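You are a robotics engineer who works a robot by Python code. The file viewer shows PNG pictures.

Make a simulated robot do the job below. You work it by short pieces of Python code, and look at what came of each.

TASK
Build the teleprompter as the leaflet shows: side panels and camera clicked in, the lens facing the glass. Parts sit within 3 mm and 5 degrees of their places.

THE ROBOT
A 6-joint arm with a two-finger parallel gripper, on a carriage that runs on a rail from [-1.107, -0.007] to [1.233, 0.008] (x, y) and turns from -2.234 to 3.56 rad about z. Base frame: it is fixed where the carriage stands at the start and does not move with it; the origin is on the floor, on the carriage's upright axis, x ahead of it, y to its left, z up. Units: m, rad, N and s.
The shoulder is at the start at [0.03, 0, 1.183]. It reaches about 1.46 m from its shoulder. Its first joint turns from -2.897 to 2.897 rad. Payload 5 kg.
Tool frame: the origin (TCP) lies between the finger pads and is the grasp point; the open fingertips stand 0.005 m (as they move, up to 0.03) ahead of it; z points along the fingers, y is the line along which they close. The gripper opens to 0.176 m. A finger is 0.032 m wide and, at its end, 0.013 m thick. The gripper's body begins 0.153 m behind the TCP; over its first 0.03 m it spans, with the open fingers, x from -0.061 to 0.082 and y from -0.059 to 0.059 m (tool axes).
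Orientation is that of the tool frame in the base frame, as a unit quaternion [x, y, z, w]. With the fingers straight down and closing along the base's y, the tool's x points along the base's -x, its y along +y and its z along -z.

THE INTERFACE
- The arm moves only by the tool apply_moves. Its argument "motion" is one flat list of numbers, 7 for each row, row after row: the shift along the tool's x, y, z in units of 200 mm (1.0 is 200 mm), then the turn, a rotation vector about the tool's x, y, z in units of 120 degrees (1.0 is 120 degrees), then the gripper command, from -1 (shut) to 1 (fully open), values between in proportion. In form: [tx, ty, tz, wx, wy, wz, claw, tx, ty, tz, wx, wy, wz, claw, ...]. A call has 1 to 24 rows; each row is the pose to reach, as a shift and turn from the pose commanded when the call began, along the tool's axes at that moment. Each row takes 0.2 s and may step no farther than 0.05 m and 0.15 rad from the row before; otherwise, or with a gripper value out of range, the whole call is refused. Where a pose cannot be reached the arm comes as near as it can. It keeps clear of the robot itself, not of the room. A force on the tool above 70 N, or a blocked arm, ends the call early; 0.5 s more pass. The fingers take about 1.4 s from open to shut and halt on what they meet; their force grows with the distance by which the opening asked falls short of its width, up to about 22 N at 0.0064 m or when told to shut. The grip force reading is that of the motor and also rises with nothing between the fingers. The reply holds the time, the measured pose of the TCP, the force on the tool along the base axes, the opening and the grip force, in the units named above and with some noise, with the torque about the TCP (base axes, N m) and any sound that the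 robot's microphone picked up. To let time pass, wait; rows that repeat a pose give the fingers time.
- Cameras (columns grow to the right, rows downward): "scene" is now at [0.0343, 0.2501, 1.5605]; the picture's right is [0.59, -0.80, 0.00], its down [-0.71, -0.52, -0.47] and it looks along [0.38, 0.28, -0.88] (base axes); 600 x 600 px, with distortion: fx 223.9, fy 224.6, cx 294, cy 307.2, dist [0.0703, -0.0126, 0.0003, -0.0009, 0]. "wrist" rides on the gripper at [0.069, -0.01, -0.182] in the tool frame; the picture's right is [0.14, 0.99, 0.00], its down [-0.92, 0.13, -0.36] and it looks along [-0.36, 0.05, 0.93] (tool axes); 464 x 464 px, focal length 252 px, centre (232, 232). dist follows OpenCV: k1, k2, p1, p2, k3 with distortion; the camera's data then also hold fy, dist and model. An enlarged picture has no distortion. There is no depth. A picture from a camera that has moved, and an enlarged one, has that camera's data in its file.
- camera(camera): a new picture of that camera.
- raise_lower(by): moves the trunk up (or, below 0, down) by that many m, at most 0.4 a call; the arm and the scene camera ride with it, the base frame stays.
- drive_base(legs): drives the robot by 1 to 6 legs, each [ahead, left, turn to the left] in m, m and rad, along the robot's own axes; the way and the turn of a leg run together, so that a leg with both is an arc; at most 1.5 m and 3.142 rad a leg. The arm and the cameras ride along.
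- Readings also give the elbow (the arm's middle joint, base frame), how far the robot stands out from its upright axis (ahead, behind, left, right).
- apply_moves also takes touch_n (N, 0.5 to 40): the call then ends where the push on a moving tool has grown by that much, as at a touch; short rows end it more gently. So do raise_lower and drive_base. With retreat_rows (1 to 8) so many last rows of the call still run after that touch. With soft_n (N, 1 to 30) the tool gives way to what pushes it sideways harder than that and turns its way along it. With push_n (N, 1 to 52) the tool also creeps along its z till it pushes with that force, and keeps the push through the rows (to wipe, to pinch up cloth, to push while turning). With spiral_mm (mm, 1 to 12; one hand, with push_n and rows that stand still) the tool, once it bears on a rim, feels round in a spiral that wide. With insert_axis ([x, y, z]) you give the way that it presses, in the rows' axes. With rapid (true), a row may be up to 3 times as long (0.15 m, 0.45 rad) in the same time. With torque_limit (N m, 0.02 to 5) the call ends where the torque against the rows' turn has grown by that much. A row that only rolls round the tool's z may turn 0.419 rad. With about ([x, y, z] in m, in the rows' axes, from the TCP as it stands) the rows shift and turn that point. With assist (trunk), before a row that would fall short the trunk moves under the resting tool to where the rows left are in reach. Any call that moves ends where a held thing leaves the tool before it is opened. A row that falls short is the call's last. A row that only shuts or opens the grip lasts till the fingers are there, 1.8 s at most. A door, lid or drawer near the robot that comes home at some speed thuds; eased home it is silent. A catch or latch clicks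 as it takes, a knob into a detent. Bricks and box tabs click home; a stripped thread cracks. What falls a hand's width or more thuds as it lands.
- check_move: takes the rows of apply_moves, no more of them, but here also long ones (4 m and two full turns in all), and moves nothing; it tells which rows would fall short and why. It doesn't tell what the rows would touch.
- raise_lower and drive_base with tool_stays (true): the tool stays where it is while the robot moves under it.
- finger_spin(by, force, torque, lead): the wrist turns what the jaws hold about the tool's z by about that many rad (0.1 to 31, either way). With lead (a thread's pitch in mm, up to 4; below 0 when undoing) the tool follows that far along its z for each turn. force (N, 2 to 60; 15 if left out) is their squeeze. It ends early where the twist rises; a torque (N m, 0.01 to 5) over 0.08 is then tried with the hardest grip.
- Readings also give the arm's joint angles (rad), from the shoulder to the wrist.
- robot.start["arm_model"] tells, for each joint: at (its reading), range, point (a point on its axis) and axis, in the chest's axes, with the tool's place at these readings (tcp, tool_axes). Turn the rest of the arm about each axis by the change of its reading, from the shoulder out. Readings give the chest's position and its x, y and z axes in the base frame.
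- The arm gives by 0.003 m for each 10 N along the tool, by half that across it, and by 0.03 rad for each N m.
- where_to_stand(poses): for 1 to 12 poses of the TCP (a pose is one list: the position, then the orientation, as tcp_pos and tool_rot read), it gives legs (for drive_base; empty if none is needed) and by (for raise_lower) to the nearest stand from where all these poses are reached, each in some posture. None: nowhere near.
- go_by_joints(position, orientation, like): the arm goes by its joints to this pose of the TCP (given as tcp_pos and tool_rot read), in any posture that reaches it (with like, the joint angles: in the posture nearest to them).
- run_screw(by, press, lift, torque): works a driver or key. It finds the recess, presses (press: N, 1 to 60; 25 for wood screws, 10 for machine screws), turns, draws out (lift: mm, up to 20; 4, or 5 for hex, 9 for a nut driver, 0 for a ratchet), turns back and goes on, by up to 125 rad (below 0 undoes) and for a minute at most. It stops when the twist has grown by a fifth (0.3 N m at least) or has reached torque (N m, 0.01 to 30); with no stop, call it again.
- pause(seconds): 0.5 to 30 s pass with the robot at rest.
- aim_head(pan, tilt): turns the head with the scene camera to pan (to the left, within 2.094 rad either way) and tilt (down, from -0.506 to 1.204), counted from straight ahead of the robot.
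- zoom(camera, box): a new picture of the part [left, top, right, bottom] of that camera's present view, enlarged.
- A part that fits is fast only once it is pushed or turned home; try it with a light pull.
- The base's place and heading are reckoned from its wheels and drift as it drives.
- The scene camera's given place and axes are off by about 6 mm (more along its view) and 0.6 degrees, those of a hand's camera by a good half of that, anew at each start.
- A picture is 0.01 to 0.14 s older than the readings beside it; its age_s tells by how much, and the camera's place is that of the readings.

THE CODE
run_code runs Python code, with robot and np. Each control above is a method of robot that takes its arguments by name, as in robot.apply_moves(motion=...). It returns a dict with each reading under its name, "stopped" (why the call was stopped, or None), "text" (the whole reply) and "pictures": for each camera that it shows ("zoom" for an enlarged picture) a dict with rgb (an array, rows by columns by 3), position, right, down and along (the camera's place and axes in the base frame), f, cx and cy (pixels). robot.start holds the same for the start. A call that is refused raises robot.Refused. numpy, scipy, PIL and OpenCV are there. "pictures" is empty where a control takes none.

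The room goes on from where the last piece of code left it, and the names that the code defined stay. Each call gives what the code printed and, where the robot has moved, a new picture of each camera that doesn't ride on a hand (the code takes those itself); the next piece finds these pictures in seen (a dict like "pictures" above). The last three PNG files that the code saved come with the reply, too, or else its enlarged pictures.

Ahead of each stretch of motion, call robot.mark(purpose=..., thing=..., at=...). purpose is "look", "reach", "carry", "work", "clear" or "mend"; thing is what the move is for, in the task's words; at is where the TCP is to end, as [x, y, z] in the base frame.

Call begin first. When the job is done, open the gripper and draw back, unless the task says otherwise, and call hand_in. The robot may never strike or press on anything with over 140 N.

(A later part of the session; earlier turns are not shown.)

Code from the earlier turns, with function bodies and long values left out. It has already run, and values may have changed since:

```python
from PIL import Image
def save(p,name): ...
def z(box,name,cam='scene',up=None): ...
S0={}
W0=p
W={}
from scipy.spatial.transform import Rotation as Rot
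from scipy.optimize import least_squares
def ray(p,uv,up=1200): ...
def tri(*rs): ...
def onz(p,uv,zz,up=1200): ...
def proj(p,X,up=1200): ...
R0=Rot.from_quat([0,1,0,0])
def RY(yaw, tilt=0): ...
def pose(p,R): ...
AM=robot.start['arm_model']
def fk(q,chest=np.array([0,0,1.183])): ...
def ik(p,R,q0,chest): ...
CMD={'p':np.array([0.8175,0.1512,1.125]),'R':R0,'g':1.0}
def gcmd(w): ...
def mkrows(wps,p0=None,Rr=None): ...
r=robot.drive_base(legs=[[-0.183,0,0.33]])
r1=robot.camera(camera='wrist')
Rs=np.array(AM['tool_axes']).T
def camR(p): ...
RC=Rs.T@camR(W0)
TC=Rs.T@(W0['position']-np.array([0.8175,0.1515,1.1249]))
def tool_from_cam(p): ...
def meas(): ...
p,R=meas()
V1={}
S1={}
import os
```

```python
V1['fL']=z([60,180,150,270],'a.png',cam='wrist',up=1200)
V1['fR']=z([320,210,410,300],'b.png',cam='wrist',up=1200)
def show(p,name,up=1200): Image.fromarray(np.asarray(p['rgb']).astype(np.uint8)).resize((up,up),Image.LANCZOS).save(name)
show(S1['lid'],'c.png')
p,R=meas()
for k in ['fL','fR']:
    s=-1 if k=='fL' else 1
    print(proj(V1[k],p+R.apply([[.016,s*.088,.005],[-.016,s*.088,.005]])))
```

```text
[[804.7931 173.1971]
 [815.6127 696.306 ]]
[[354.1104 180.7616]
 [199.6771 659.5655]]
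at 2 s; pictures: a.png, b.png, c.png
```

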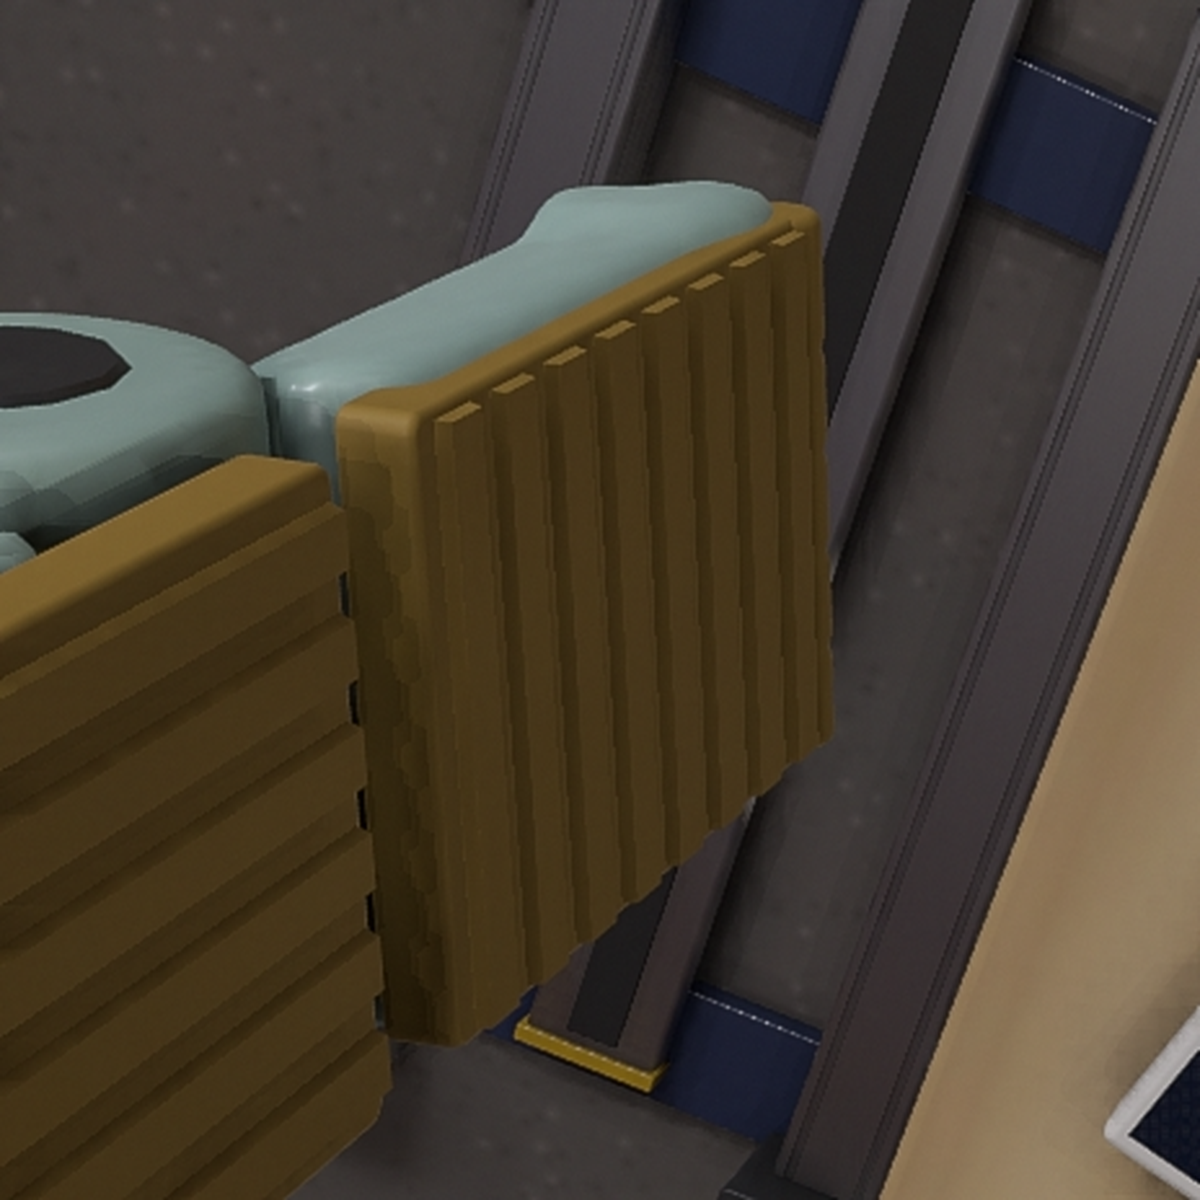

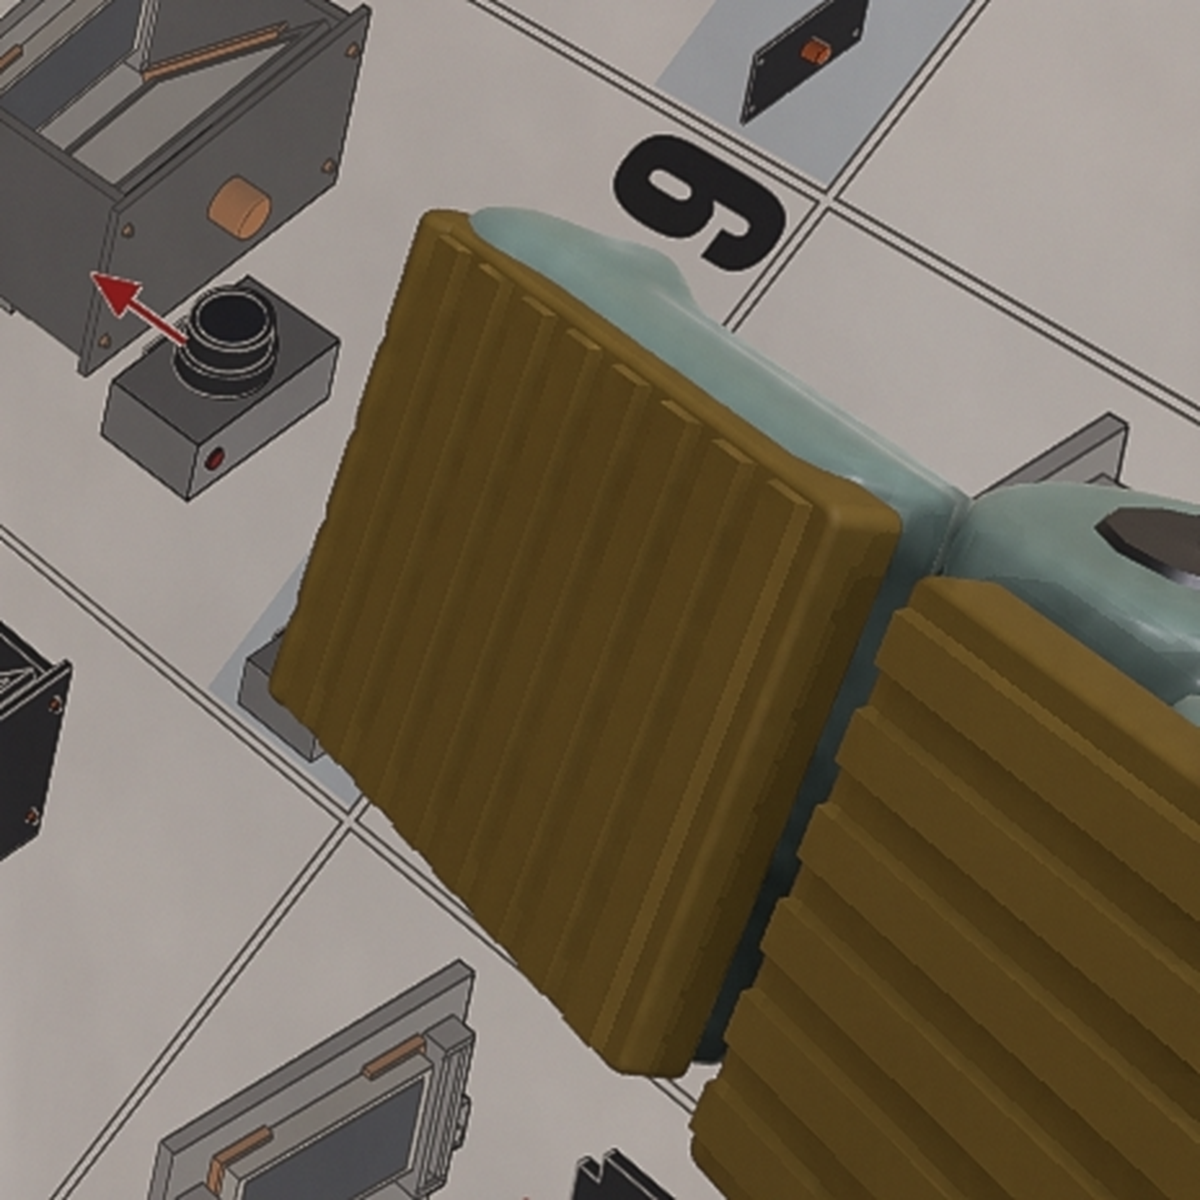

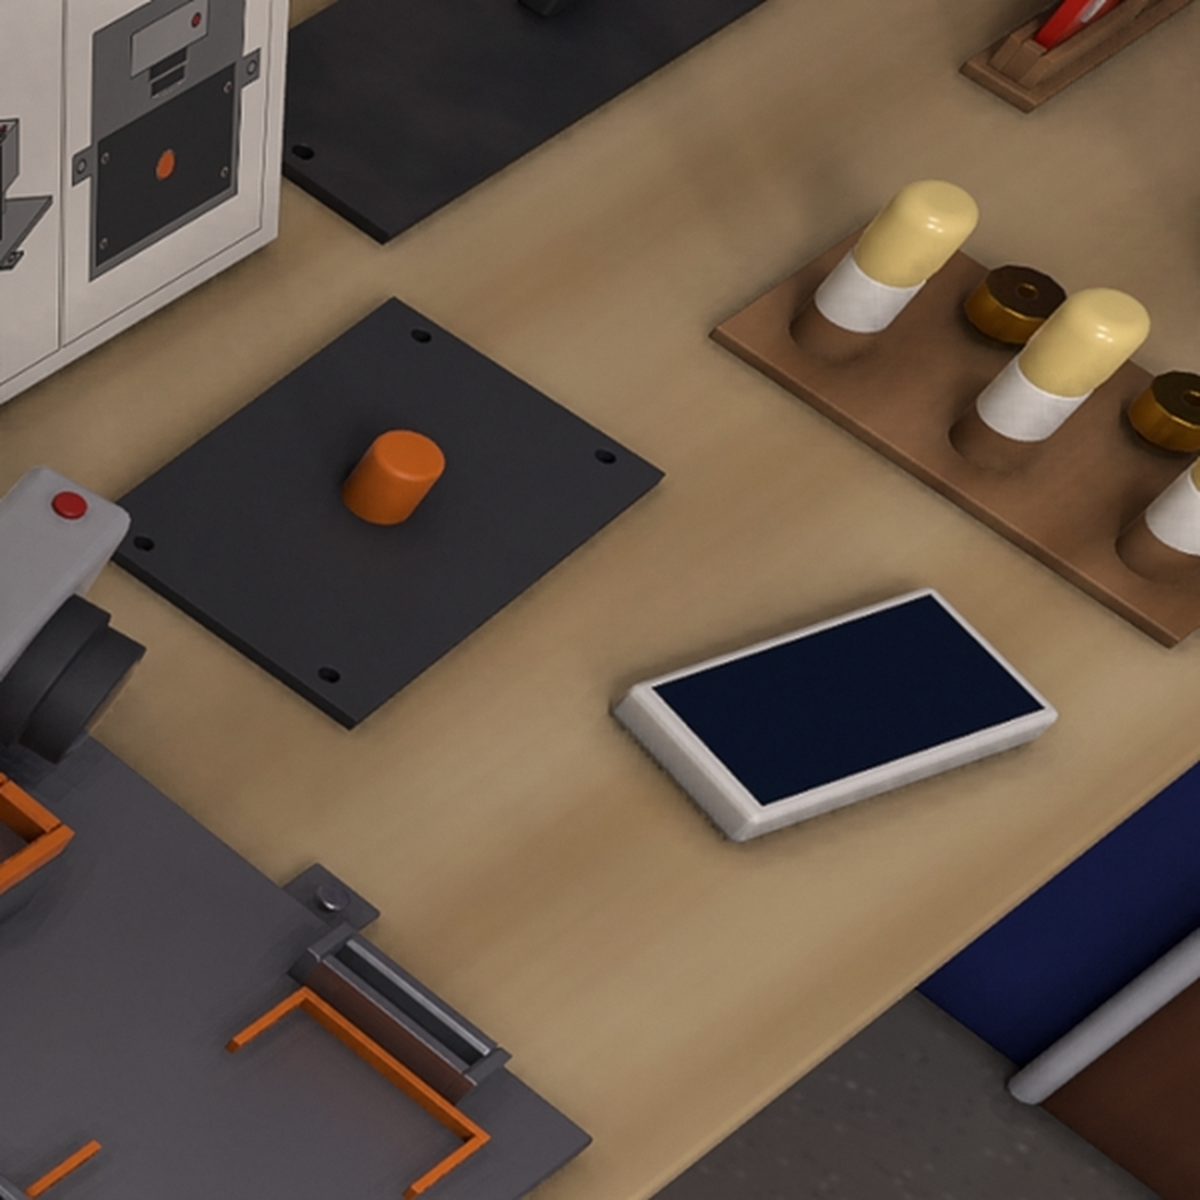

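```python
IM={}
def reg(name,p,typ,stand=1): IM[name]=(p,typ,stand)
for k in S0: reg('S0'+k,S0[k],'s',0)
for k in W: reg('W'+k,W[k],'w',0)
for k in S1: reg('S1'+k,S1[k],'s',1)
for k in V1: reg('V1'+k,V1[k],'w',1)
OBS=[]
def ob(im,sig=1.5,**kw):
    for k,v in kw.items(): OBS.append((im,k,np.array(v,float),sig))
ob('S0lid',lh1=(345,635),lh2=(157,545),lh3=(543,350),lh4=(362,270),knob=(365,403),ph1=(740,669),ph2=(623,575),ph3=(953,507),ph4=(839,420),sR=(390,862),lc1=(379,674),lc2=(101,543),lc3=(598,354),lc4=(332,237))
ob('Wa',lh1=(758,238),lh2=(1024,261),lh3=(587,816),lh4=(826,835),knob=(845,560),ph1=(287,408),ph2=(450,484),ph3=(88,793),ph4=(240,855),lc1=(705,196),lc2=(1102,230),lc3=(524,842),lc4=(875,869))
ob('Wb',lh1=(659,1008),lh2=(985,1037),sR=(518,576),bFR=(48,417),kR2=(581,75),kR1=(247,19),lc1=(593,955),lc2=(1080,997))
ob('S0base',sR=(788,398),sL=(429,879),bFR=(1054,578),bFL=(757,1026),bBL=(174,671),kR2=(727,577),kR1=(909,682),kL2=(623,717),kL1=(808,828),lh1=(743,173),lh2=(556,82),btn=(448,102))
ob('S0rack',sL=(754,259),cs2=(180,30),rsL=(375,998),pLb=(323,590),pLf=(626,795),pRb=(535,316),pRf=(832,504))
ob('S0glass',gs1=(260,843),gs2=(679,407),cs1=(861,798),cs2=(1012,621))
ob('V1base',sL=(777,234),sR=(392,1050),bFL=(356,69),bBL=(1120,498),bFR=(54,833),kL1=(317,385),kL2=(560,514),kR1=(213,636),kR2=(446,754))
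ob('V1cam',btn=(534,990))
ob('V1lid',lh1=(804,348),lh2=(1049,445),lh3=(598,804),lh4=(826,886),knob=(815,668),ph1=(317,362),ph2=(471,478),ph3=(83,642),ph4=(234,748),sR=(720,11),lc1=(758,294),lc2=(1120,439),lc3=(532,807),lc4=(868,930))
ob('V1rack',rsR=(224,316),sL=(204,669),cs1=(969,544),cs2=(791,847),bBL=(526,917))
ob('S1base',sR=(849,556),bFR=(1122,812),bFL=(683,1155),bBL=(114,648),lh1=(846,324),lh2=(651,186),lh3=(1136,94),knob=(930,93),btn=(573,144),kR2=(745,711),kR1=(932,866),kL2=(602,816),kL1=(788,977),pRb=(268,817),pRf=(506,1033),pLb=(43,974))
ob('S1rack',rsL=(292,854),cs1=(53,95),pLb=(461,377),pLf=(731,634),pRb=(715,197),pRf=(985,442))
ob('S1lid',lh1=(329,675),lh2=(144,543),lh3=(605,456),lh4=(421,336),knob=(409,455),ph1=(762,806),ph2=(652,686),ph3=(1044,709),ph4=(931,595),sR=(333,896),lc1=(355,722),lc3=(665,473),lc4=(394,296),btn=(70,503),bFR=(592,1138))
FOBS=[('V1fL',(1,-1,0),(820,210),.1763),('V1fL',(-1,-1,0),(834,738),.1763),('V1fR',(1,1,0),(426,213),.1763),('V1fR',(-1,1,0),(270,690),.1763),
('V1fL',(1,-1,1),(420,415),.1763),('V1fL',(-1,-1,1),(458,1046),.1763),('V1fR',(1,1,1),(832,520),.1763),('V1fR',(-1,1,1),(620,1072),.1763)]
LEVEL=[['lh1','lh2','lh3','lh4','lc1','lc2','lc3','lc4'],['ph1','ph2','ph3','ph4'],['sR','sL','cs1','cs2','rsL','rsR','gs1','gs2'],['bFR','bFL','bBL'],['kR1','kR2','kL1','kL2'],['pLb','pLf','pRb','pRf']]
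CAL={'w':np.zeros(6),'s':np.zeros(6),'odo':np.zeros(3),'f':np.array([.0155,.0005,.0045,-.033])}
PT={}
def fix(p,typ,stand=1,cal=None):
    cal=cal or CAL
    Rm=camR(p);e=cal[typ]
    o=np.array(p['position'])+Rm@e[:3];Rm=Rm@Rot.from_rotvec(e[3:]).as_matrix()
    if stand==0:
        Z=Rot.from_euler('z',cal['odo'][2]).as_matrix();o=Z@o+[cal['odo'][0],cal['odo'][1],0];Rm=Z@Rm
    q=dict(p);q.update(position=o,right=Rm[:,0],down=Rm[:,1],along=Rm[:,2]);return q
def C(name): return fix(*IM[name])
def BA(verbose=True):
    names=sorted({o[1] for o in OBS})
    for n in names:
        if n not in PT:
            rs=[ray(C(o[0]),o[2]) for o in OBS if o[1]==n]
            PT[n]=tri(*rs)[0] if len({tuple(r[0].round(3)) for r in rs})>1 else rs[0][0]+rs[0][1]*(0.785-rs[0][0][2])/rs[0][1][2]
    ix={n:i for i,n in enumerate(names)}
    ims=sorted({o[0] for o in OBS}|{o[0] for o in FOBS})
    byim={im:[o for o in OBS if o[0]==im] for im in ims}
    tools={im:tool_from_cam(IM[im][0]) for im in {o[0] for o in FOBS}}
    def unpack(x): return {'w':x[:6],'s':x[6:12],'odo':x[12:15],'f':x[15:19]},x[19:].reshape(-1,3)
    def res(x,det=False):
        cal,P=unpack(x);out=[];lab=[]
        cs={im:fix(*IM[im],cal=cal) for im in ims}
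        for im in ims:
            if not byim[im]: continue
            e=proj(cs[im],P[[ix[o[1]] for o in byim[im]]])-np.array([o[2] for o in byim[im]])
            out+=list((e/np.array([o[3] for o in byim[im]])[:,None]).ravel());lab+=[(im,o[1],ee) for o,ee in zip(byim[im],e)]
        for im,(sx,sy,k),uv,w in FOBS:
            tp,tR=tools[im];f=cal['f']
            e=proj(cs[im],tp+tR.apply([sx*f[0],sy*(w/2+f[1]),f[2+k]]))-uv
            out+=list(e/5);lab.append((im,(sx,sy,k),e))
        for g in LEVEL:
            zz=np.array([P[ix[n],2] for n in g if n in ix]);out+=list((zz-zz.mean())/0.0002)
        out+=list(cal['w']/[.002,.002,.003,.004,.004,.004])+list(cal['s']/[.004,.004,.008,.008,.008,.008])+list(cal['odo']/[.003,.002,.005])
        out+=list((cal['f']-[.0155,.0005,.0045,-.033])/[.0007,.0006,.001,.02])
        return lab if det else np.array(out)
    x0=np.r_[CAL['w'],CAL['s'],CAL['odo'],CAL['f'],np.array([PT[n] for n in names]).ravel()]
    s=least_squares(res,x0,x_scale=0.001,loss='soft_l1',f_scale=2)
    cal,P=unpack(s.x);CAL.update(cal)
    for n in names: PT[n]=P[ix[n]]
    cov=np.linalg.pinv(s.jac.T@s.jac);sd=np.sqrt(np.diag(cov))
    print('rms',np.sqrt(np.mean(s.fun**2)),{k:(1000*v).round(2) for k,v in CAL.items()});print('sd',(1000*sd[:19]).round(2))
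    for l in res(s.x,True):
        if np.linalg.norm(l[2])>3.5: print('  res',l)
    if verbose:
        for n in names: print(n,PT[n],(1000*sd[19+3*ix[n]:22+3*ix[n]]).round(1))
BA()
```

```text
rms 0.705348702800105 {'w': array([-2.1 , -1.21,  1.6 ,  0.74, -2.07,  2.84]), 's': array([ 2.03, 13.31, -0.2 ,  6.77,  6.24,  3.6 ]), 'odo': array([-1.28,  0.3 , -0.99]), 'f': array([ 15.61,   0.65,   4.1 , -38.16])}
sd [0.34 0.48 1.45 1.64 1.46 1.16 2.64 2.55 2.84 1.71 1.03 1.21 1.43 1.2  0.45 0.16 0.55 0.97 1.03]
  res ('V1rack', 'cs1', array([-3.5741,  0.0036]))
  res ('Wb', 'kR1', array([3.6792, 1.6431]))
  res ('V1fL', (1, -1, 0), array([-3.9813, -4.076 ]))
  res ('V1fL', (-1, -1, 0), array([ -6.2141, -16.8744]))
  res ('V1fR', (-1, 1, 0), array([ 3.9335, -6.3645]))
  res ('V1fL', (1, -1, 1), array([1.7888, 7.3342]))
  res ('V1fL', (-1, -1, 1), array([6.1504, 3.9303]))
  res ('V1fR', (-1, 1, 1), array([-6.5466,  8.8988]))
bBL [0.4008 0.4921 0.7866] [0.7 0.9 3.2]
bFL [0.4027 0.2942 0.7867] [0.7 0.7 3.2]
bFR [0.5843 0.2956 0.7865] [1.  0.7 3.2]
btn [0.5866 0.5227 0.8446] [0.9 1.1 2.9]
cs1 [0.2858 0.542  0.7848] [1.2 1.2 3.2]
cs2 [0.3578 0.5429 0.7847] [0.9 1.2 3.2]
gs1 [0.1742 0.6708 0.7847] [1.8 1.8 3.2]
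gs2 [0.3579 0.6721 0.7847] [1.1 1.9 3.2]
kL1 [0.4634 0.3132 0.7914] [0.7 0.7 3.2]
kL2 [0.4631 0.3752 0.7914] [0.7 0.6 3.2]
kR1 [0.5231 0.3131 0.7913] [0.8 0.7 3.2]
kR2 [0.5228 0.3752 0.7914] [0.8 0.6 3.2]
knob [0.7398 0.4916 0.8027] [1.6 1.1 3.1]
lc1 [0.6589 0.4351 0.7831] [1.2 0.8 3.2]
lc2 [0.6529 0.5383 0.7833] [1.2 1.2 3.2]
lc3 [0.826  0.4449 0.7832] [2.  1.  3.2]
lc4 [0.8202 0.5479 0.7832] [2.  1.4 3.2]
lh1 [0.6667 0.4521 0.7833] [1.2 0.9 3.2]
lh2 [0.6628 0.522  0.7833] [1.2 1.2 3.2]
lh3 [0.8165 0.4608 0.7831] [2.  1.1 3.2]
lh4 [0.8125 0.5305 0.7831] [2.  1.3 3.2]
pLb [0.2221 0.3964 0.9093] [1.5 0.7 2.7]
pLf [0.2229 0.3268 0.9093] [1.5 0.7 2.7]
pRb [0.2938 0.3969 0.9093] [1.2 0.7 2.7]
pRf [0.2944 0.3274 0.9093] [1.2 0.7 2.7]
ph1 [0.723  0.3412 0.7908] [1.5 0.7 3.2]
ph2 [0.7355 0.3894 0.7908] [1.6 0.8 3.2]
ph3 [0.8274 0.3147 0.7906] [2.1 0.8 3.2]
ph4 [0.8397 0.3625 0.7907] [2.1 0.9 3.2]
rsL [0.1919 0.3616 0.7847] [1.6 0.7 3.2]
rsR [0.3245 0.3627 0.7847] [1.  0.7 3.2]
sL [0.3886 0.3933 0.7847] [0.7 0.6 3.2]
sR [0.5966 0.3949 0.7844] [1.  0.7 3.2]
at 2 s; pictures: none, as the robot has not moved
```

```python
from scipy.spatial.transform import Slerp
def plan(wps,step=0.042,rstep=0.125,blend=0.04,nmin=2,ramp=2.0):
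    """wps: [(p,R)] after the commanded pose; rounded corners, eased ends"""
    P=[CMD['p']]+[np.array(w[0],float) for w in wps];Rr=[CMD['R']]+[w[1] for w in wps]
    rv=[(r*Rr[0].inv()).as_rotvec() for r in Rr]
    X=np.c_[np.array(P),np.array(rv)]
    pts=[X[0]]
    for i in range(1,len(X)-1):
        la=np.linalg.norm(X[i,:3]-X[i-1,:3]);lb=np.linalg.norm(X[i+1,:3]-X[i,:3])
        a=X[i]+(X[i-1]-X[i])*min(.5,blend/max(la,1e-9));b=X[i]+(X[i+1]-X[i])*min(.5,blend/max(lb,1e-9))
        pts+=[(1-t)**2*a+2*t*(1-t)*X[i]+t*t*b for t in np.linspace(0,1,12)]
    pts=np.array(pts+[X[-1]]);d=np.diff(pts,axis=0)
    s=np.r_[0,np.cumsum(np.maximum(np.linalg.norm(d[:,:3],axis=1)/step,np.linalg.norm(d[:,3:],axis=1)/rstep)+1e-9)]
    n=nmin
    while True:
        v=np.minimum(1,np.minimum(np.arange(n)+.8,n-np.arange(n)-.4)/ramp)
        if v.sum()>=s[-1]: break
        n+=1
    u=np.cumsum(v)/v.sum()*s[-1]
    Y=np.array([np.interp(u,s,pts[:,k]) for k in range(6)]).T
    return [(y[:3],Rot.from_rotvec(y[3:])*Rr[0]) for y in Y]
LOG=[]
def state(r=None):
    p,R=meas()
    if r is not None:
        print('stopped:',r['stopped'],'| t',r['t'],'F',r['force'],'T',r['torque'],'w',r['grip_width'],'gf',r['gripper_force'],'q',r['joint angles'])
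        ex=[l for l in r['text'].split('\n') if l.split(':')[0] not in ('t','tcp_pos','tool_rot','force','torque','grip_width','gripper_force','joint angles','elbow','trunk travel left (down, up)','robot x, y, heading','stands out','chest position','chest axes','head pan, tilt')]
        if ex: print('  ',ex)
    print('  tcp',p,'err mm',(1000*(p-CMD['p'])).round(2),'rot err mrad',(1000*(R*CMD['R'].inv()).as_rotvec()).round(1))
    return p,R
def send(rows,**kw):
    assert len(rows)<=24,len(rows)
    r=robot.apply_moves(motion=mkrows(rows),**kw);LOG.append(r)
    CMD['g']=rows[-1][2]
    if r['stopped'] is None and not kw.get('push_n') and not kw.get('soft_n'):
        CMD['p']=np.array(rows[-1][0]);CMD['R']=rows[-1][1]
    else:
        CMD['p'],CMD['R']=meas()
    state(r);return r
def go(wps,w=None,gstart=0.0,gend=0.7,kw={},**pk):
    rows=plan(wps,**pk);g0=CMD['g'];g1=g0 if w is None else (-1.0 if w<=0 else gcmd(w));n=len(rows)
    gs=[g0+(g1-g0)*float(np.clip(((i+1)/n-gstart)/(gend-gstart),0,1)) for i in range(n)]
    return send([(p,R,g) for (p,R),g in zip(rows,gs)],**kw)
CMD['p']=np.array([0.5458,0.405,1.1248]);CMD['R']=RY(np.degrees(0.3258))
phc=np.mean([PT['ph%d'%i] for i in (1,2,3,4)],0);d=PT['ph3']+PT['ph4']-PT['ph1']-PT['ph2'];phy=np.degrees(np.arctan2(d[1],d[0]));print(phc,phy)
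robot.mark(purpose='reach',thing='phone',at=[float(phc[0]),float(phc[1]),0.81])
r=go([((phc[0]-0.02,phc[1]+0.005,0.94),RY(phy)),((phc[0],phc[1],0.865),RY(phy))],w=0.08,blend=0.08)
def wpic(name='a.png'):
    p=robot.camera(camera='wrist')['pictures']['wrist'];show(p,name,928);return p
W2=wpic()
```

```text
[0.7814 0.352  0.7907] -14.350926318378875
stopped: None | t 5.0 F [0.8, 0.3, 0.2] T [0.01, 0.0, 0.01] w 0.0801 gf 0.0 q [-0.024, 1.079, 0.0, 1.148, -0.003, 0.911, 0.604]
   ["joints allow a turn about the tool's z of: [2.269, -3.491]"]
  tcp [0.7826 0.3508 0.865 ] err mm [ 1.2  -1.2  -0.01] rot err mrad [-3.5 -4.2  2.6]
at 5 s; pictures: scene, a.png
```

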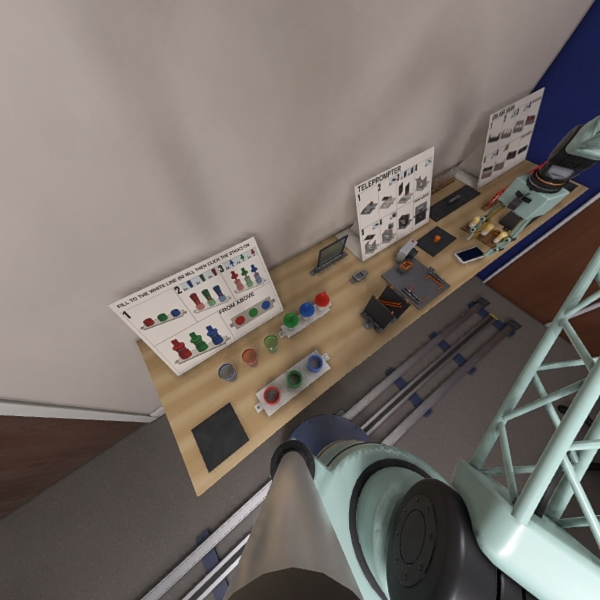

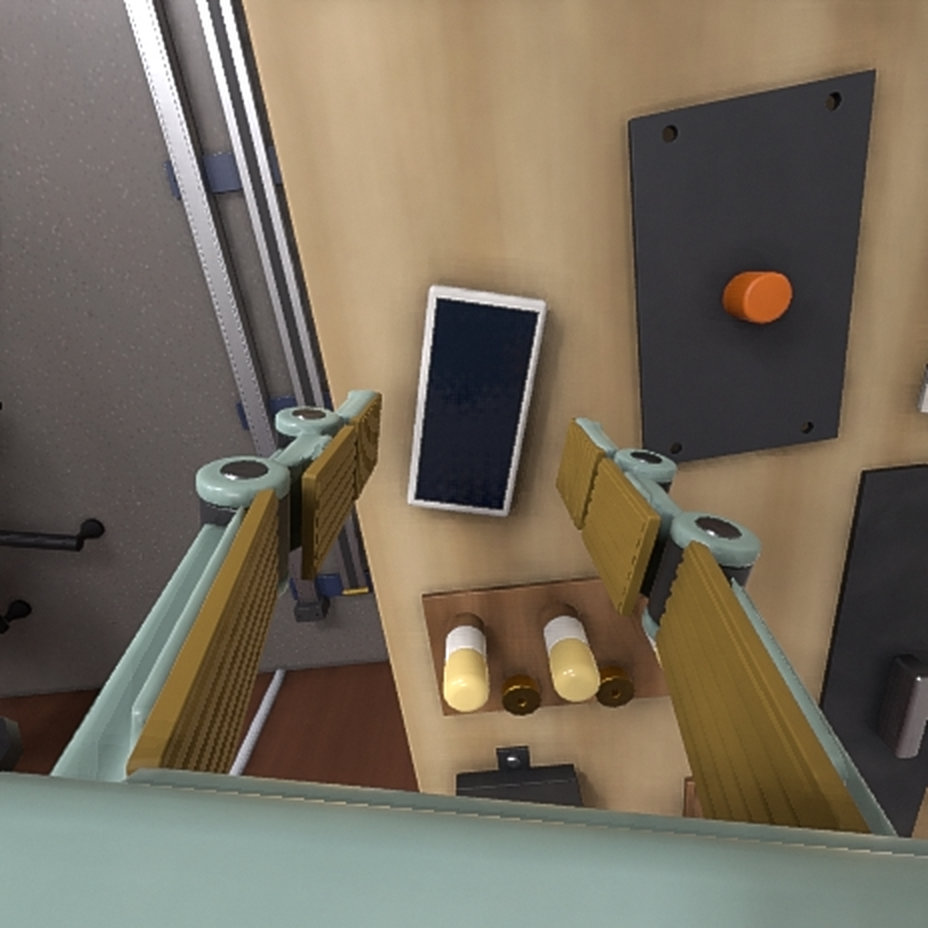

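```python
def zr(name,box,cam='wrist',file='a.png'):
    p=z(box,file,cam=cam,up=1200);reg(name,p,'w' if cam=='wrist' else 's',1);return p
zr('V2ph',[168,135,302,269],file='a.png')
zr('V2lid',[254,28,464,238],file='b.png')
zr('V2f',[168,170,308,310],file='c.png')
for im in ['V2ph','V2lid']:
    for n in PT:
        uv=proj(C(im),PT[n])
        if 0<uv[0]<1200 and 0<uv[1]<1200: print(im,n,uv.round(1))
```

```text
V2ph ph1 [456.3 108.4]
V2ph ph2 [913.7 177.1]
V2ph ph3 [ 355.3 1012.8]
V2ph ph4 [ 746.5 1063.2]
V2lid knob [744.  683.5]
V2lid lc1 [353.5 169.3]
V2lid lc2 [1053.3   28.3]
V2lid lc3 [ 396.7 1168. ]
V2lid lc4 [ 942.9 1084.8]
V2lid lh1 [464.1 213.5]
V2lid lh2 [931.  122.2]
V2lid lh3 [ 481.3 1114. ]
V2lid lh4 [ 854.8 1055.5]
V2lid ph2 [ 91.6 724.3]
at 5 s; pictures: a.png, b.png, c.png
```

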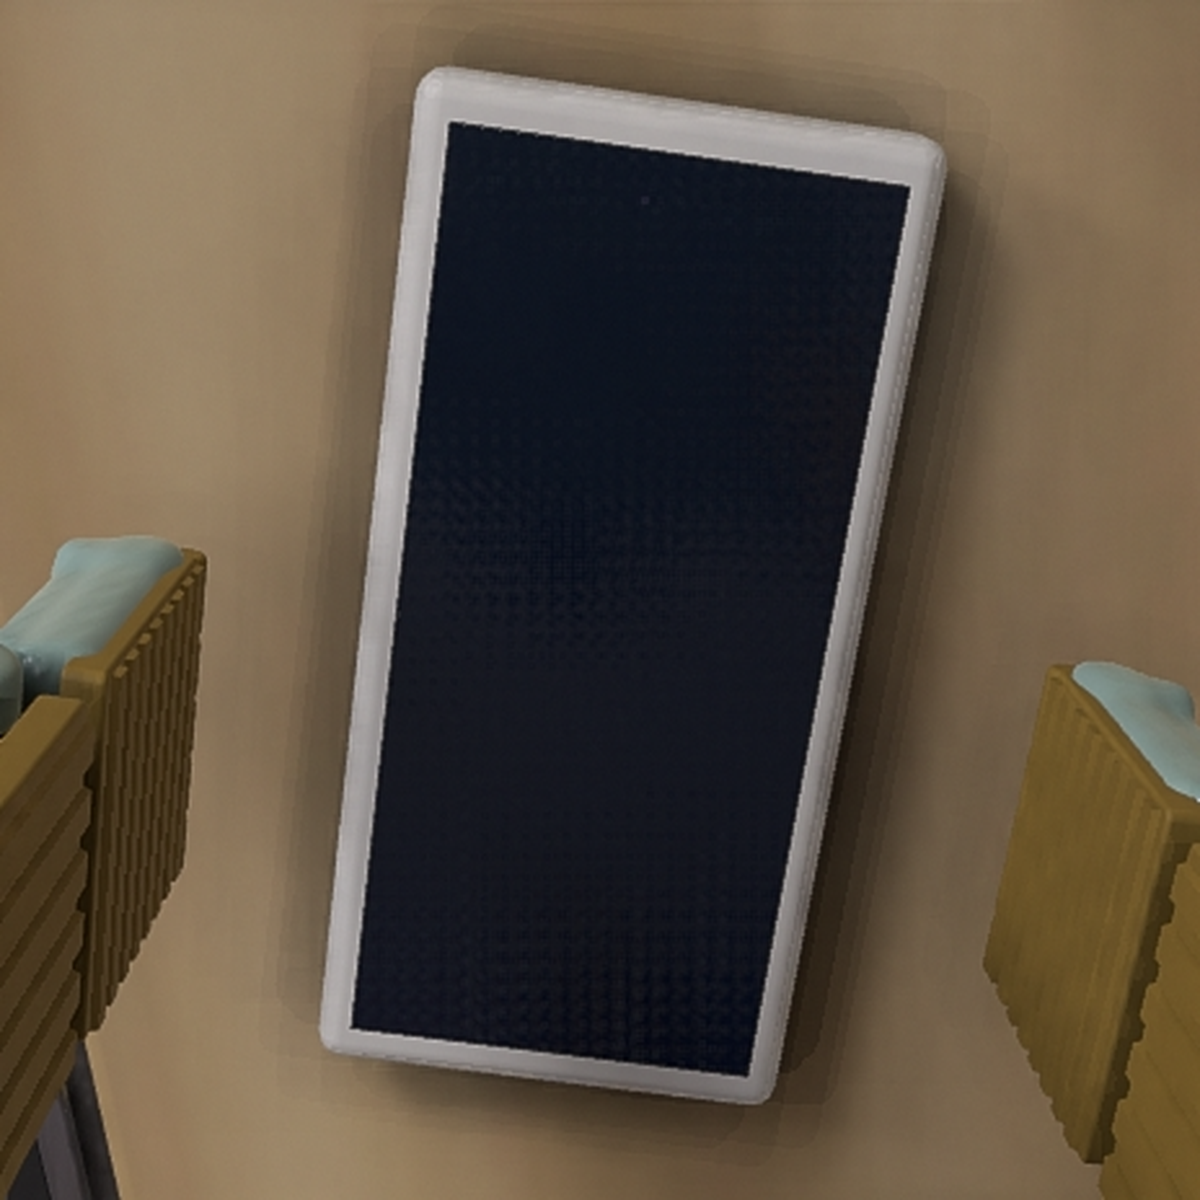

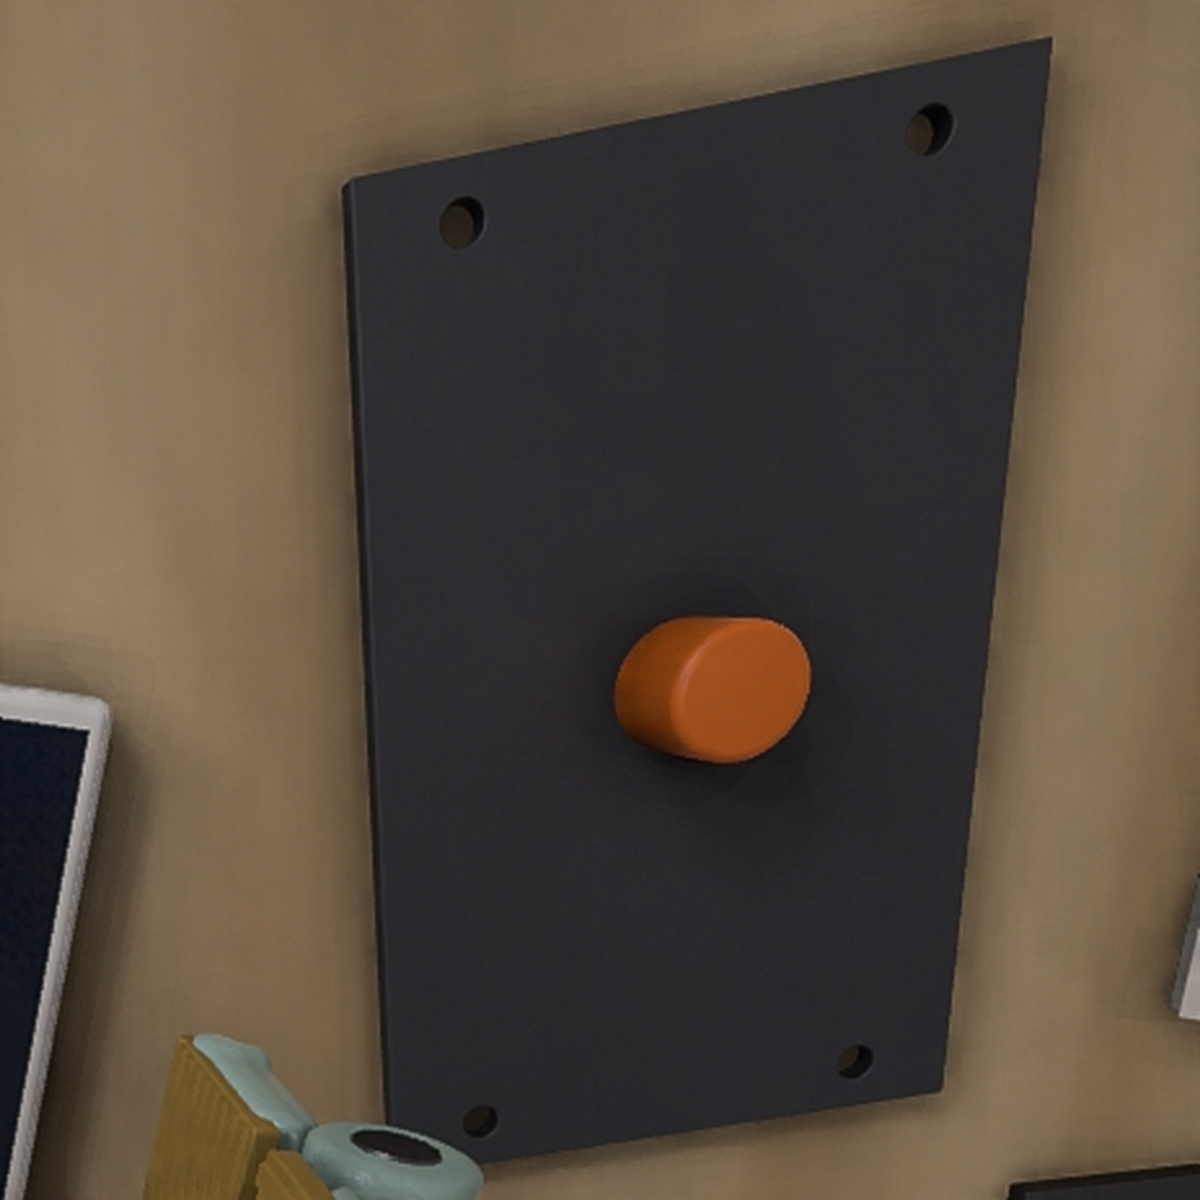

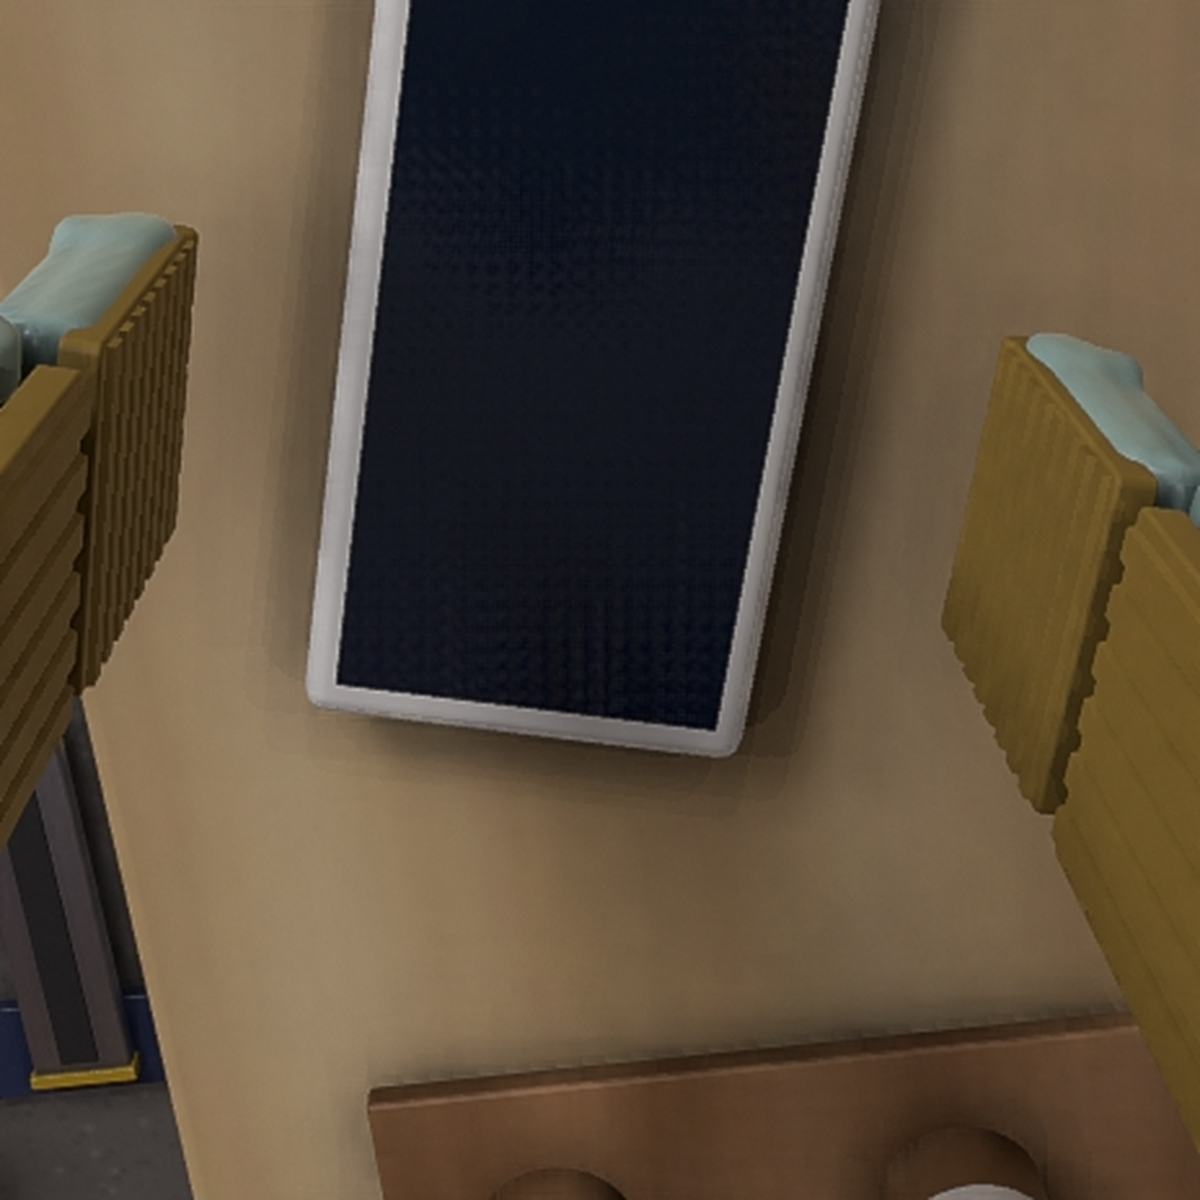

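```python
ob('V2ph',ph1=(449,121),ph2=(911,187),ph3=(351,1028),ph4=(749,1077))
ob('V2lid',knob=(741,690),lc1=(356,178),lc2=(1053,37),lc4=(942,1091),lh1=(463,222),lh2=(931,129),lh3=(481,1121),lh4=(855,1061))
FOBS+=[('V2f',(1,-1,0),(197,231),.0801),('V2f',(-1,-1,0),(177,528),.0801),('V2f',(1,1,0),(1005,340),.0801),('V2f',(-1,1,0),(943,625),.0801),
('V2f',(1,-1,1),(96,342),.0801),('V2f',(1,1,1),(1120,475),.0801),('V2f',(-1,1,1),(1036,812),.0801)]
DZ={}
def BA(verbose=True,thr=3.5):
    names=sorted({o[1] for o in OBS})
    for n in names:
        if n not in PT:
            rs=[ray(C(o[0]),o[2]) for o in OBS if o[1]==n]
            PT[n]=tri(*rs)[0] if len({tuple(r[0].round(3)) for r in rs})>1 else rs[0][0]+rs[0][1]*(0.785-rs[0][0][2])/rs[0][1][2]
    ix={n:i for i,n in enumerate(names)}
    ws=sorted({o[3] for o in FOBS}-{.1763});nw=len(ws);N0=19+nw
    ims=sorted({o[0] for o in OBS}|{o[0] for o in FOBS})
    byim={im:[o for o in OBS if o[0]==im] for im in ims}
    tools={im:tool_from_cam(IM[im][0]) for im in {o[0] for o in FOBS}}
    def unpack(x): return {'w':x[:6],'s':x[6:12],'odo':x[12:15],'f':x[15:19]},dict(zip(ws,x[19:N0])),x[N0:].reshape(-1,3)
    def res(x,det=False):
        cal,dz,P=unpack(x);out=[];lab=[]
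        cs={im:fix(*IM[im],cal=cal) for im in ims}
        for im in ims:
            if not byim[im]: continue
            e=proj(cs[im],P[[ix[o[1]] for o in byim[im]]])-np.array([o[2] for o in byim[im]])
            out+=list((e/np.array([o[3] for o in byim[im]])[:,None]).ravel());lab+=[(im,o[1],ee) for o,ee in zip(byim[im],e)]
        for im,(sx,sy,k),uv,w in FOBS:
            tp,tR=tools[im];f=cal['f']
            e=proj(cs[im],tp+tR.apply([sx*f[0],sy*(w/2+f[1]),f[2+k]+dz.get(w,0)]))-uv
            out+=list(e/5);lab.append((im,(sx,sy,k),e))
        for g in LEVEL:
            zz=np.array([P[ix[n],2] for n in g if n in ix]);out+=list((zz-zz.mean())/0.0002)
        out+=list(cal['w']/[.002,.002,.003,.004,.004,.004])+list(cal['s']/[.004,.004,.008,.008,.008,.008])+list(cal['odo']/[.003,.002,.005])
        out+=list((cal['f']-[.0155,.0005,.0045,-.033])/[.0007,.0006,.001,.02])
        return lab if det else np.array(out)
    x0=np.r_[CAL['w'],CAL['s'],CAL['odo'],CAL['f'],[DZ.get(w,.02) for w in ws],np.array([PT[n] for n in names]).ravel()]
    s=least_squares(res,x0,x_scale=0.001,loss='soft_l1',f_scale=2,max_nfev=25)
    cal,dz,P=unpack(s.x);CAL.update(cal);DZ.update(dz)
    for n in names: PT[n]=P[ix[n]]
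    cov=np.linalg.pinv(s.jac.T@s.jac);sd=np.sqrt(np.diag(cov))
    print('rms',np.sqrt(np.mean(s.fun**2)),{k:(1000*v).round(2) for k,v in CAL.items()},DZ);print('sd',(1000*sd[:N0]).round(2))
    for l in res(s.x,True):
        if np.linalg.norm(l[2])>thr: print('  res',l)
    if verbose:
        for n in names: print(n,PT[n],(1000*sd[N0+3*ix[n]:N0+3+3*ix[n]]).round(1))
BA()
```

```text
rms 0.8056564690513988 {'w': array([-1.97, -1.89, -0.09, -2.26, -3.21,  3.37]), 's': array([ 2.3 , 13.79, -0.75,  8.36,  6.75,  3.86]), 'odo': array([-1.25,  0.49, -0.98]), 'f': array([ 15.84,   1.48,   4.22, -38.25])} {0.0801: np.float64(0.024242437878850477)}
sd [0.19 0.4  1.22 0.66 0.7  1.08 1.08 1.43 1.52 1.38 0.86 0.95 0.4  0.46 0.43 0.14 0.39 0.96 1.01 0.68]
  res ('S0lid', 'ph3', array([ 4.9647, -1.3151]))
  res ('V1rack', 'cs1', array([-3.6439, -0.1411]))
  res ('Wb', 'kR1', array([3.4759, 0.9378]))
  res ('V1fL', (1, -1, 0), array([-3.6046, -3.3748]))
  res ('V1fL', (-1, -1, 0), array([ -4.6481, -14.1307]))
  res ('V1fR', (1, 1, 0), array([ 5.56  , -2.6961]))
  res ('V1fR', (-1, 1, 0), array([ 5.4592, -5.5533]))
  res ('V1fL', (1, -1, 1), array([4.0689, 9.8443]))
  res ('V1fL', (-1, -1, 1), array([10.0686,  7.7245]))
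  res ('V1fR', (-1, 1, 1), array([-7.6489,  9.9679]))
  res ('V2f', (1, -1, 0), array([-6.4146, -4.0848]))
  res ('V2f', (-1, -1, 0), array([-9.0047, -5.6725]))
  res ('V2f', (1, 1, 0), array([ 7.3547, -4.1769]))
  res ('V2f', (-1, 1, 0), array([ 6.1943, -4.2631]))
  res ('V2f', (1, -1, 1), array([12.5359,  7.0954]))
  res ('V2f', (1, 1, 1), array([-5.5771,  4.4674]))
  res ('V2f', (-1, 1, 1), array([-4.0532,  3.1292]))
bBL [0.4014 0.492  0.788 ] [0.5 0.5 1.4]
bFL [0.4031 0.2941 0.7881] [0.5 0.5 1.4]
bFR [0.585  0.2954 0.7879] [0.4 0.3 1.4]
btn [0.5869 0.5223 0.8466] [0.6 0.4 1.4]
cs1 [0.2865 0.5418 0.7861] [0.6 0.7 1.4]
cs2 [0.3585 0.5427 0.7861] [0.6 0.6 1.4]
gs1 [0.175  0.6705 0.786 ] [0.8 1.  1.4]
gs2 [0.3587 0.6719 0.786 ] [0.8 0.9 1.4]
kL1 [0.4638 0.313  0.7927] [0.4 0.4 1.4]
kL2 [0.4636 0.3751 0.7927] [0.5 0.5 1.4]
kR1 [0.5238 0.313  0.7925] [0.4 0.4 1.4]
kR2 [0.5235 0.375  0.7926] [0.4 0.4 1.3]
knob [0.7404 0.4912 0.8044] [0.5 0.3 1.4]
lc1 [0.6597 0.435  0.7846] [0.4 0.3 1.3]
lc2 [0.6537 0.5379 0.7848] [0.5 0.4 1.3]
lc3 [0.8268 0.4446 0.7848] [0.5 0.3 1.3]
lc4 [0.8211 0.5477 0.7848] [0.6 0.4 1.3]
lh1 [0.6675 0.4518 0.7848] [0.4 0.3 1.3]
lh2 [0.6635 0.5216 0.7849] [0.5 0.3 1.3]
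lh3 [0.8174 0.4606 0.7848] [0.5 0.3 1.3]
lh4 [0.8133 0.5303 0.7848] [0.5 0.4 1.3]
pLb [0.2225 0.3961 0.9106] [0.7 0.7 1.5]
pLf [0.2233 0.3265 0.9106] [0.7 0.6 1.5]
pRb [0.2942 0.3966 0.9106] [0.7 0.6 1.5]
pRf [0.2948 0.3271 0.9106] [0.7 0.6 1.5]
ph1 [0.7236 0.3405 0.7925] [0.4 0.2 1.3]
ph2 [0.736  0.389  0.7926] [0.4 0.2 1.3]
ph3 [0.8285 0.3141 0.7924] [0.5 0.2 1.3]
ph4 [0.8409 0.3624 0.7924] [0.5 0.2 1.4]
rsL [0.1925 0.3615 0.7861] [0.6 0.7 1.4]
rsR [0.3251 0.3627 0.786 ] [0.5 0.6 1.4]
sL [0.3892 0.3931 0.7861] [0.4 0.5 1.4]
sR [0.5972 0.3947 0.7858] [0.4 0.3 1.4]
at 5 s; pictures: none, as the robot has not moved
```

```python
phc=np.mean([PT['ph%d'%i] for i in (1,2,3,4)],0);d=PT['ph3']+PT['ph4']-PT['ph1']-PT['ph2'];phy=np.degrees(np.arctan2(d[1],d[0]));print(phc,phy)
def sync(): CMD['p'],CMD['R']=meas()
def grip(w):
    return send([(CMD['p'],CMD['R'],-1.0 if w<=0 else gcmd(w))])
sync()
robot.mark(purpose='reach',thing='phone',at=[float(phc[0]),float(phc[1]),0.8132])
r=go([((phc[0],phc[1],0.8132),RY(phy))],w=0.07,step=0.025)
r=grip(0)
wpic()
zr('V3ph',[150,130,330,310],file='b.png');
```

```text
[0.7822 0.3515 0.7925] -14.202454407783662
stopped: None | t 6.2 F [0.0, -0.5, -0.7] T [0.0, 0.01, 0.0] w 0.07 gf 0.1 q [-0.026, 1.134, 0.0, 1.14, -0.003, 0.867, 0.606]
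   ["joints allow a turn about the tool's z of: [2.269, -3.491]"]
  tcp [0.7834 0.3534 0.8147] err mm [1.18 1.93 1.47] rot err mrad [-1.9 -2.7 -2. ]
stopped: None | t 7.4 F [0.1, 0.5, -0.2] T [-0.03, -0.06, 0.02] w 0.058 gf 21.4 q [-0.024, 1.136, 0.0, 1.134, 0.005, 0.873, 0.597]
   ['mean force: [-0.27, -0.13, 0.1]', "joints allow a turn about the tool's z of: [2.269, -3.491]"]
  tcp [0.784  0.3539 0.8135] err mm [1.77 2.38 0.26] rot err mrad [ 1.7  4.5 -0.6]
at 7 s; pictures: scene, a.png, b.png
```

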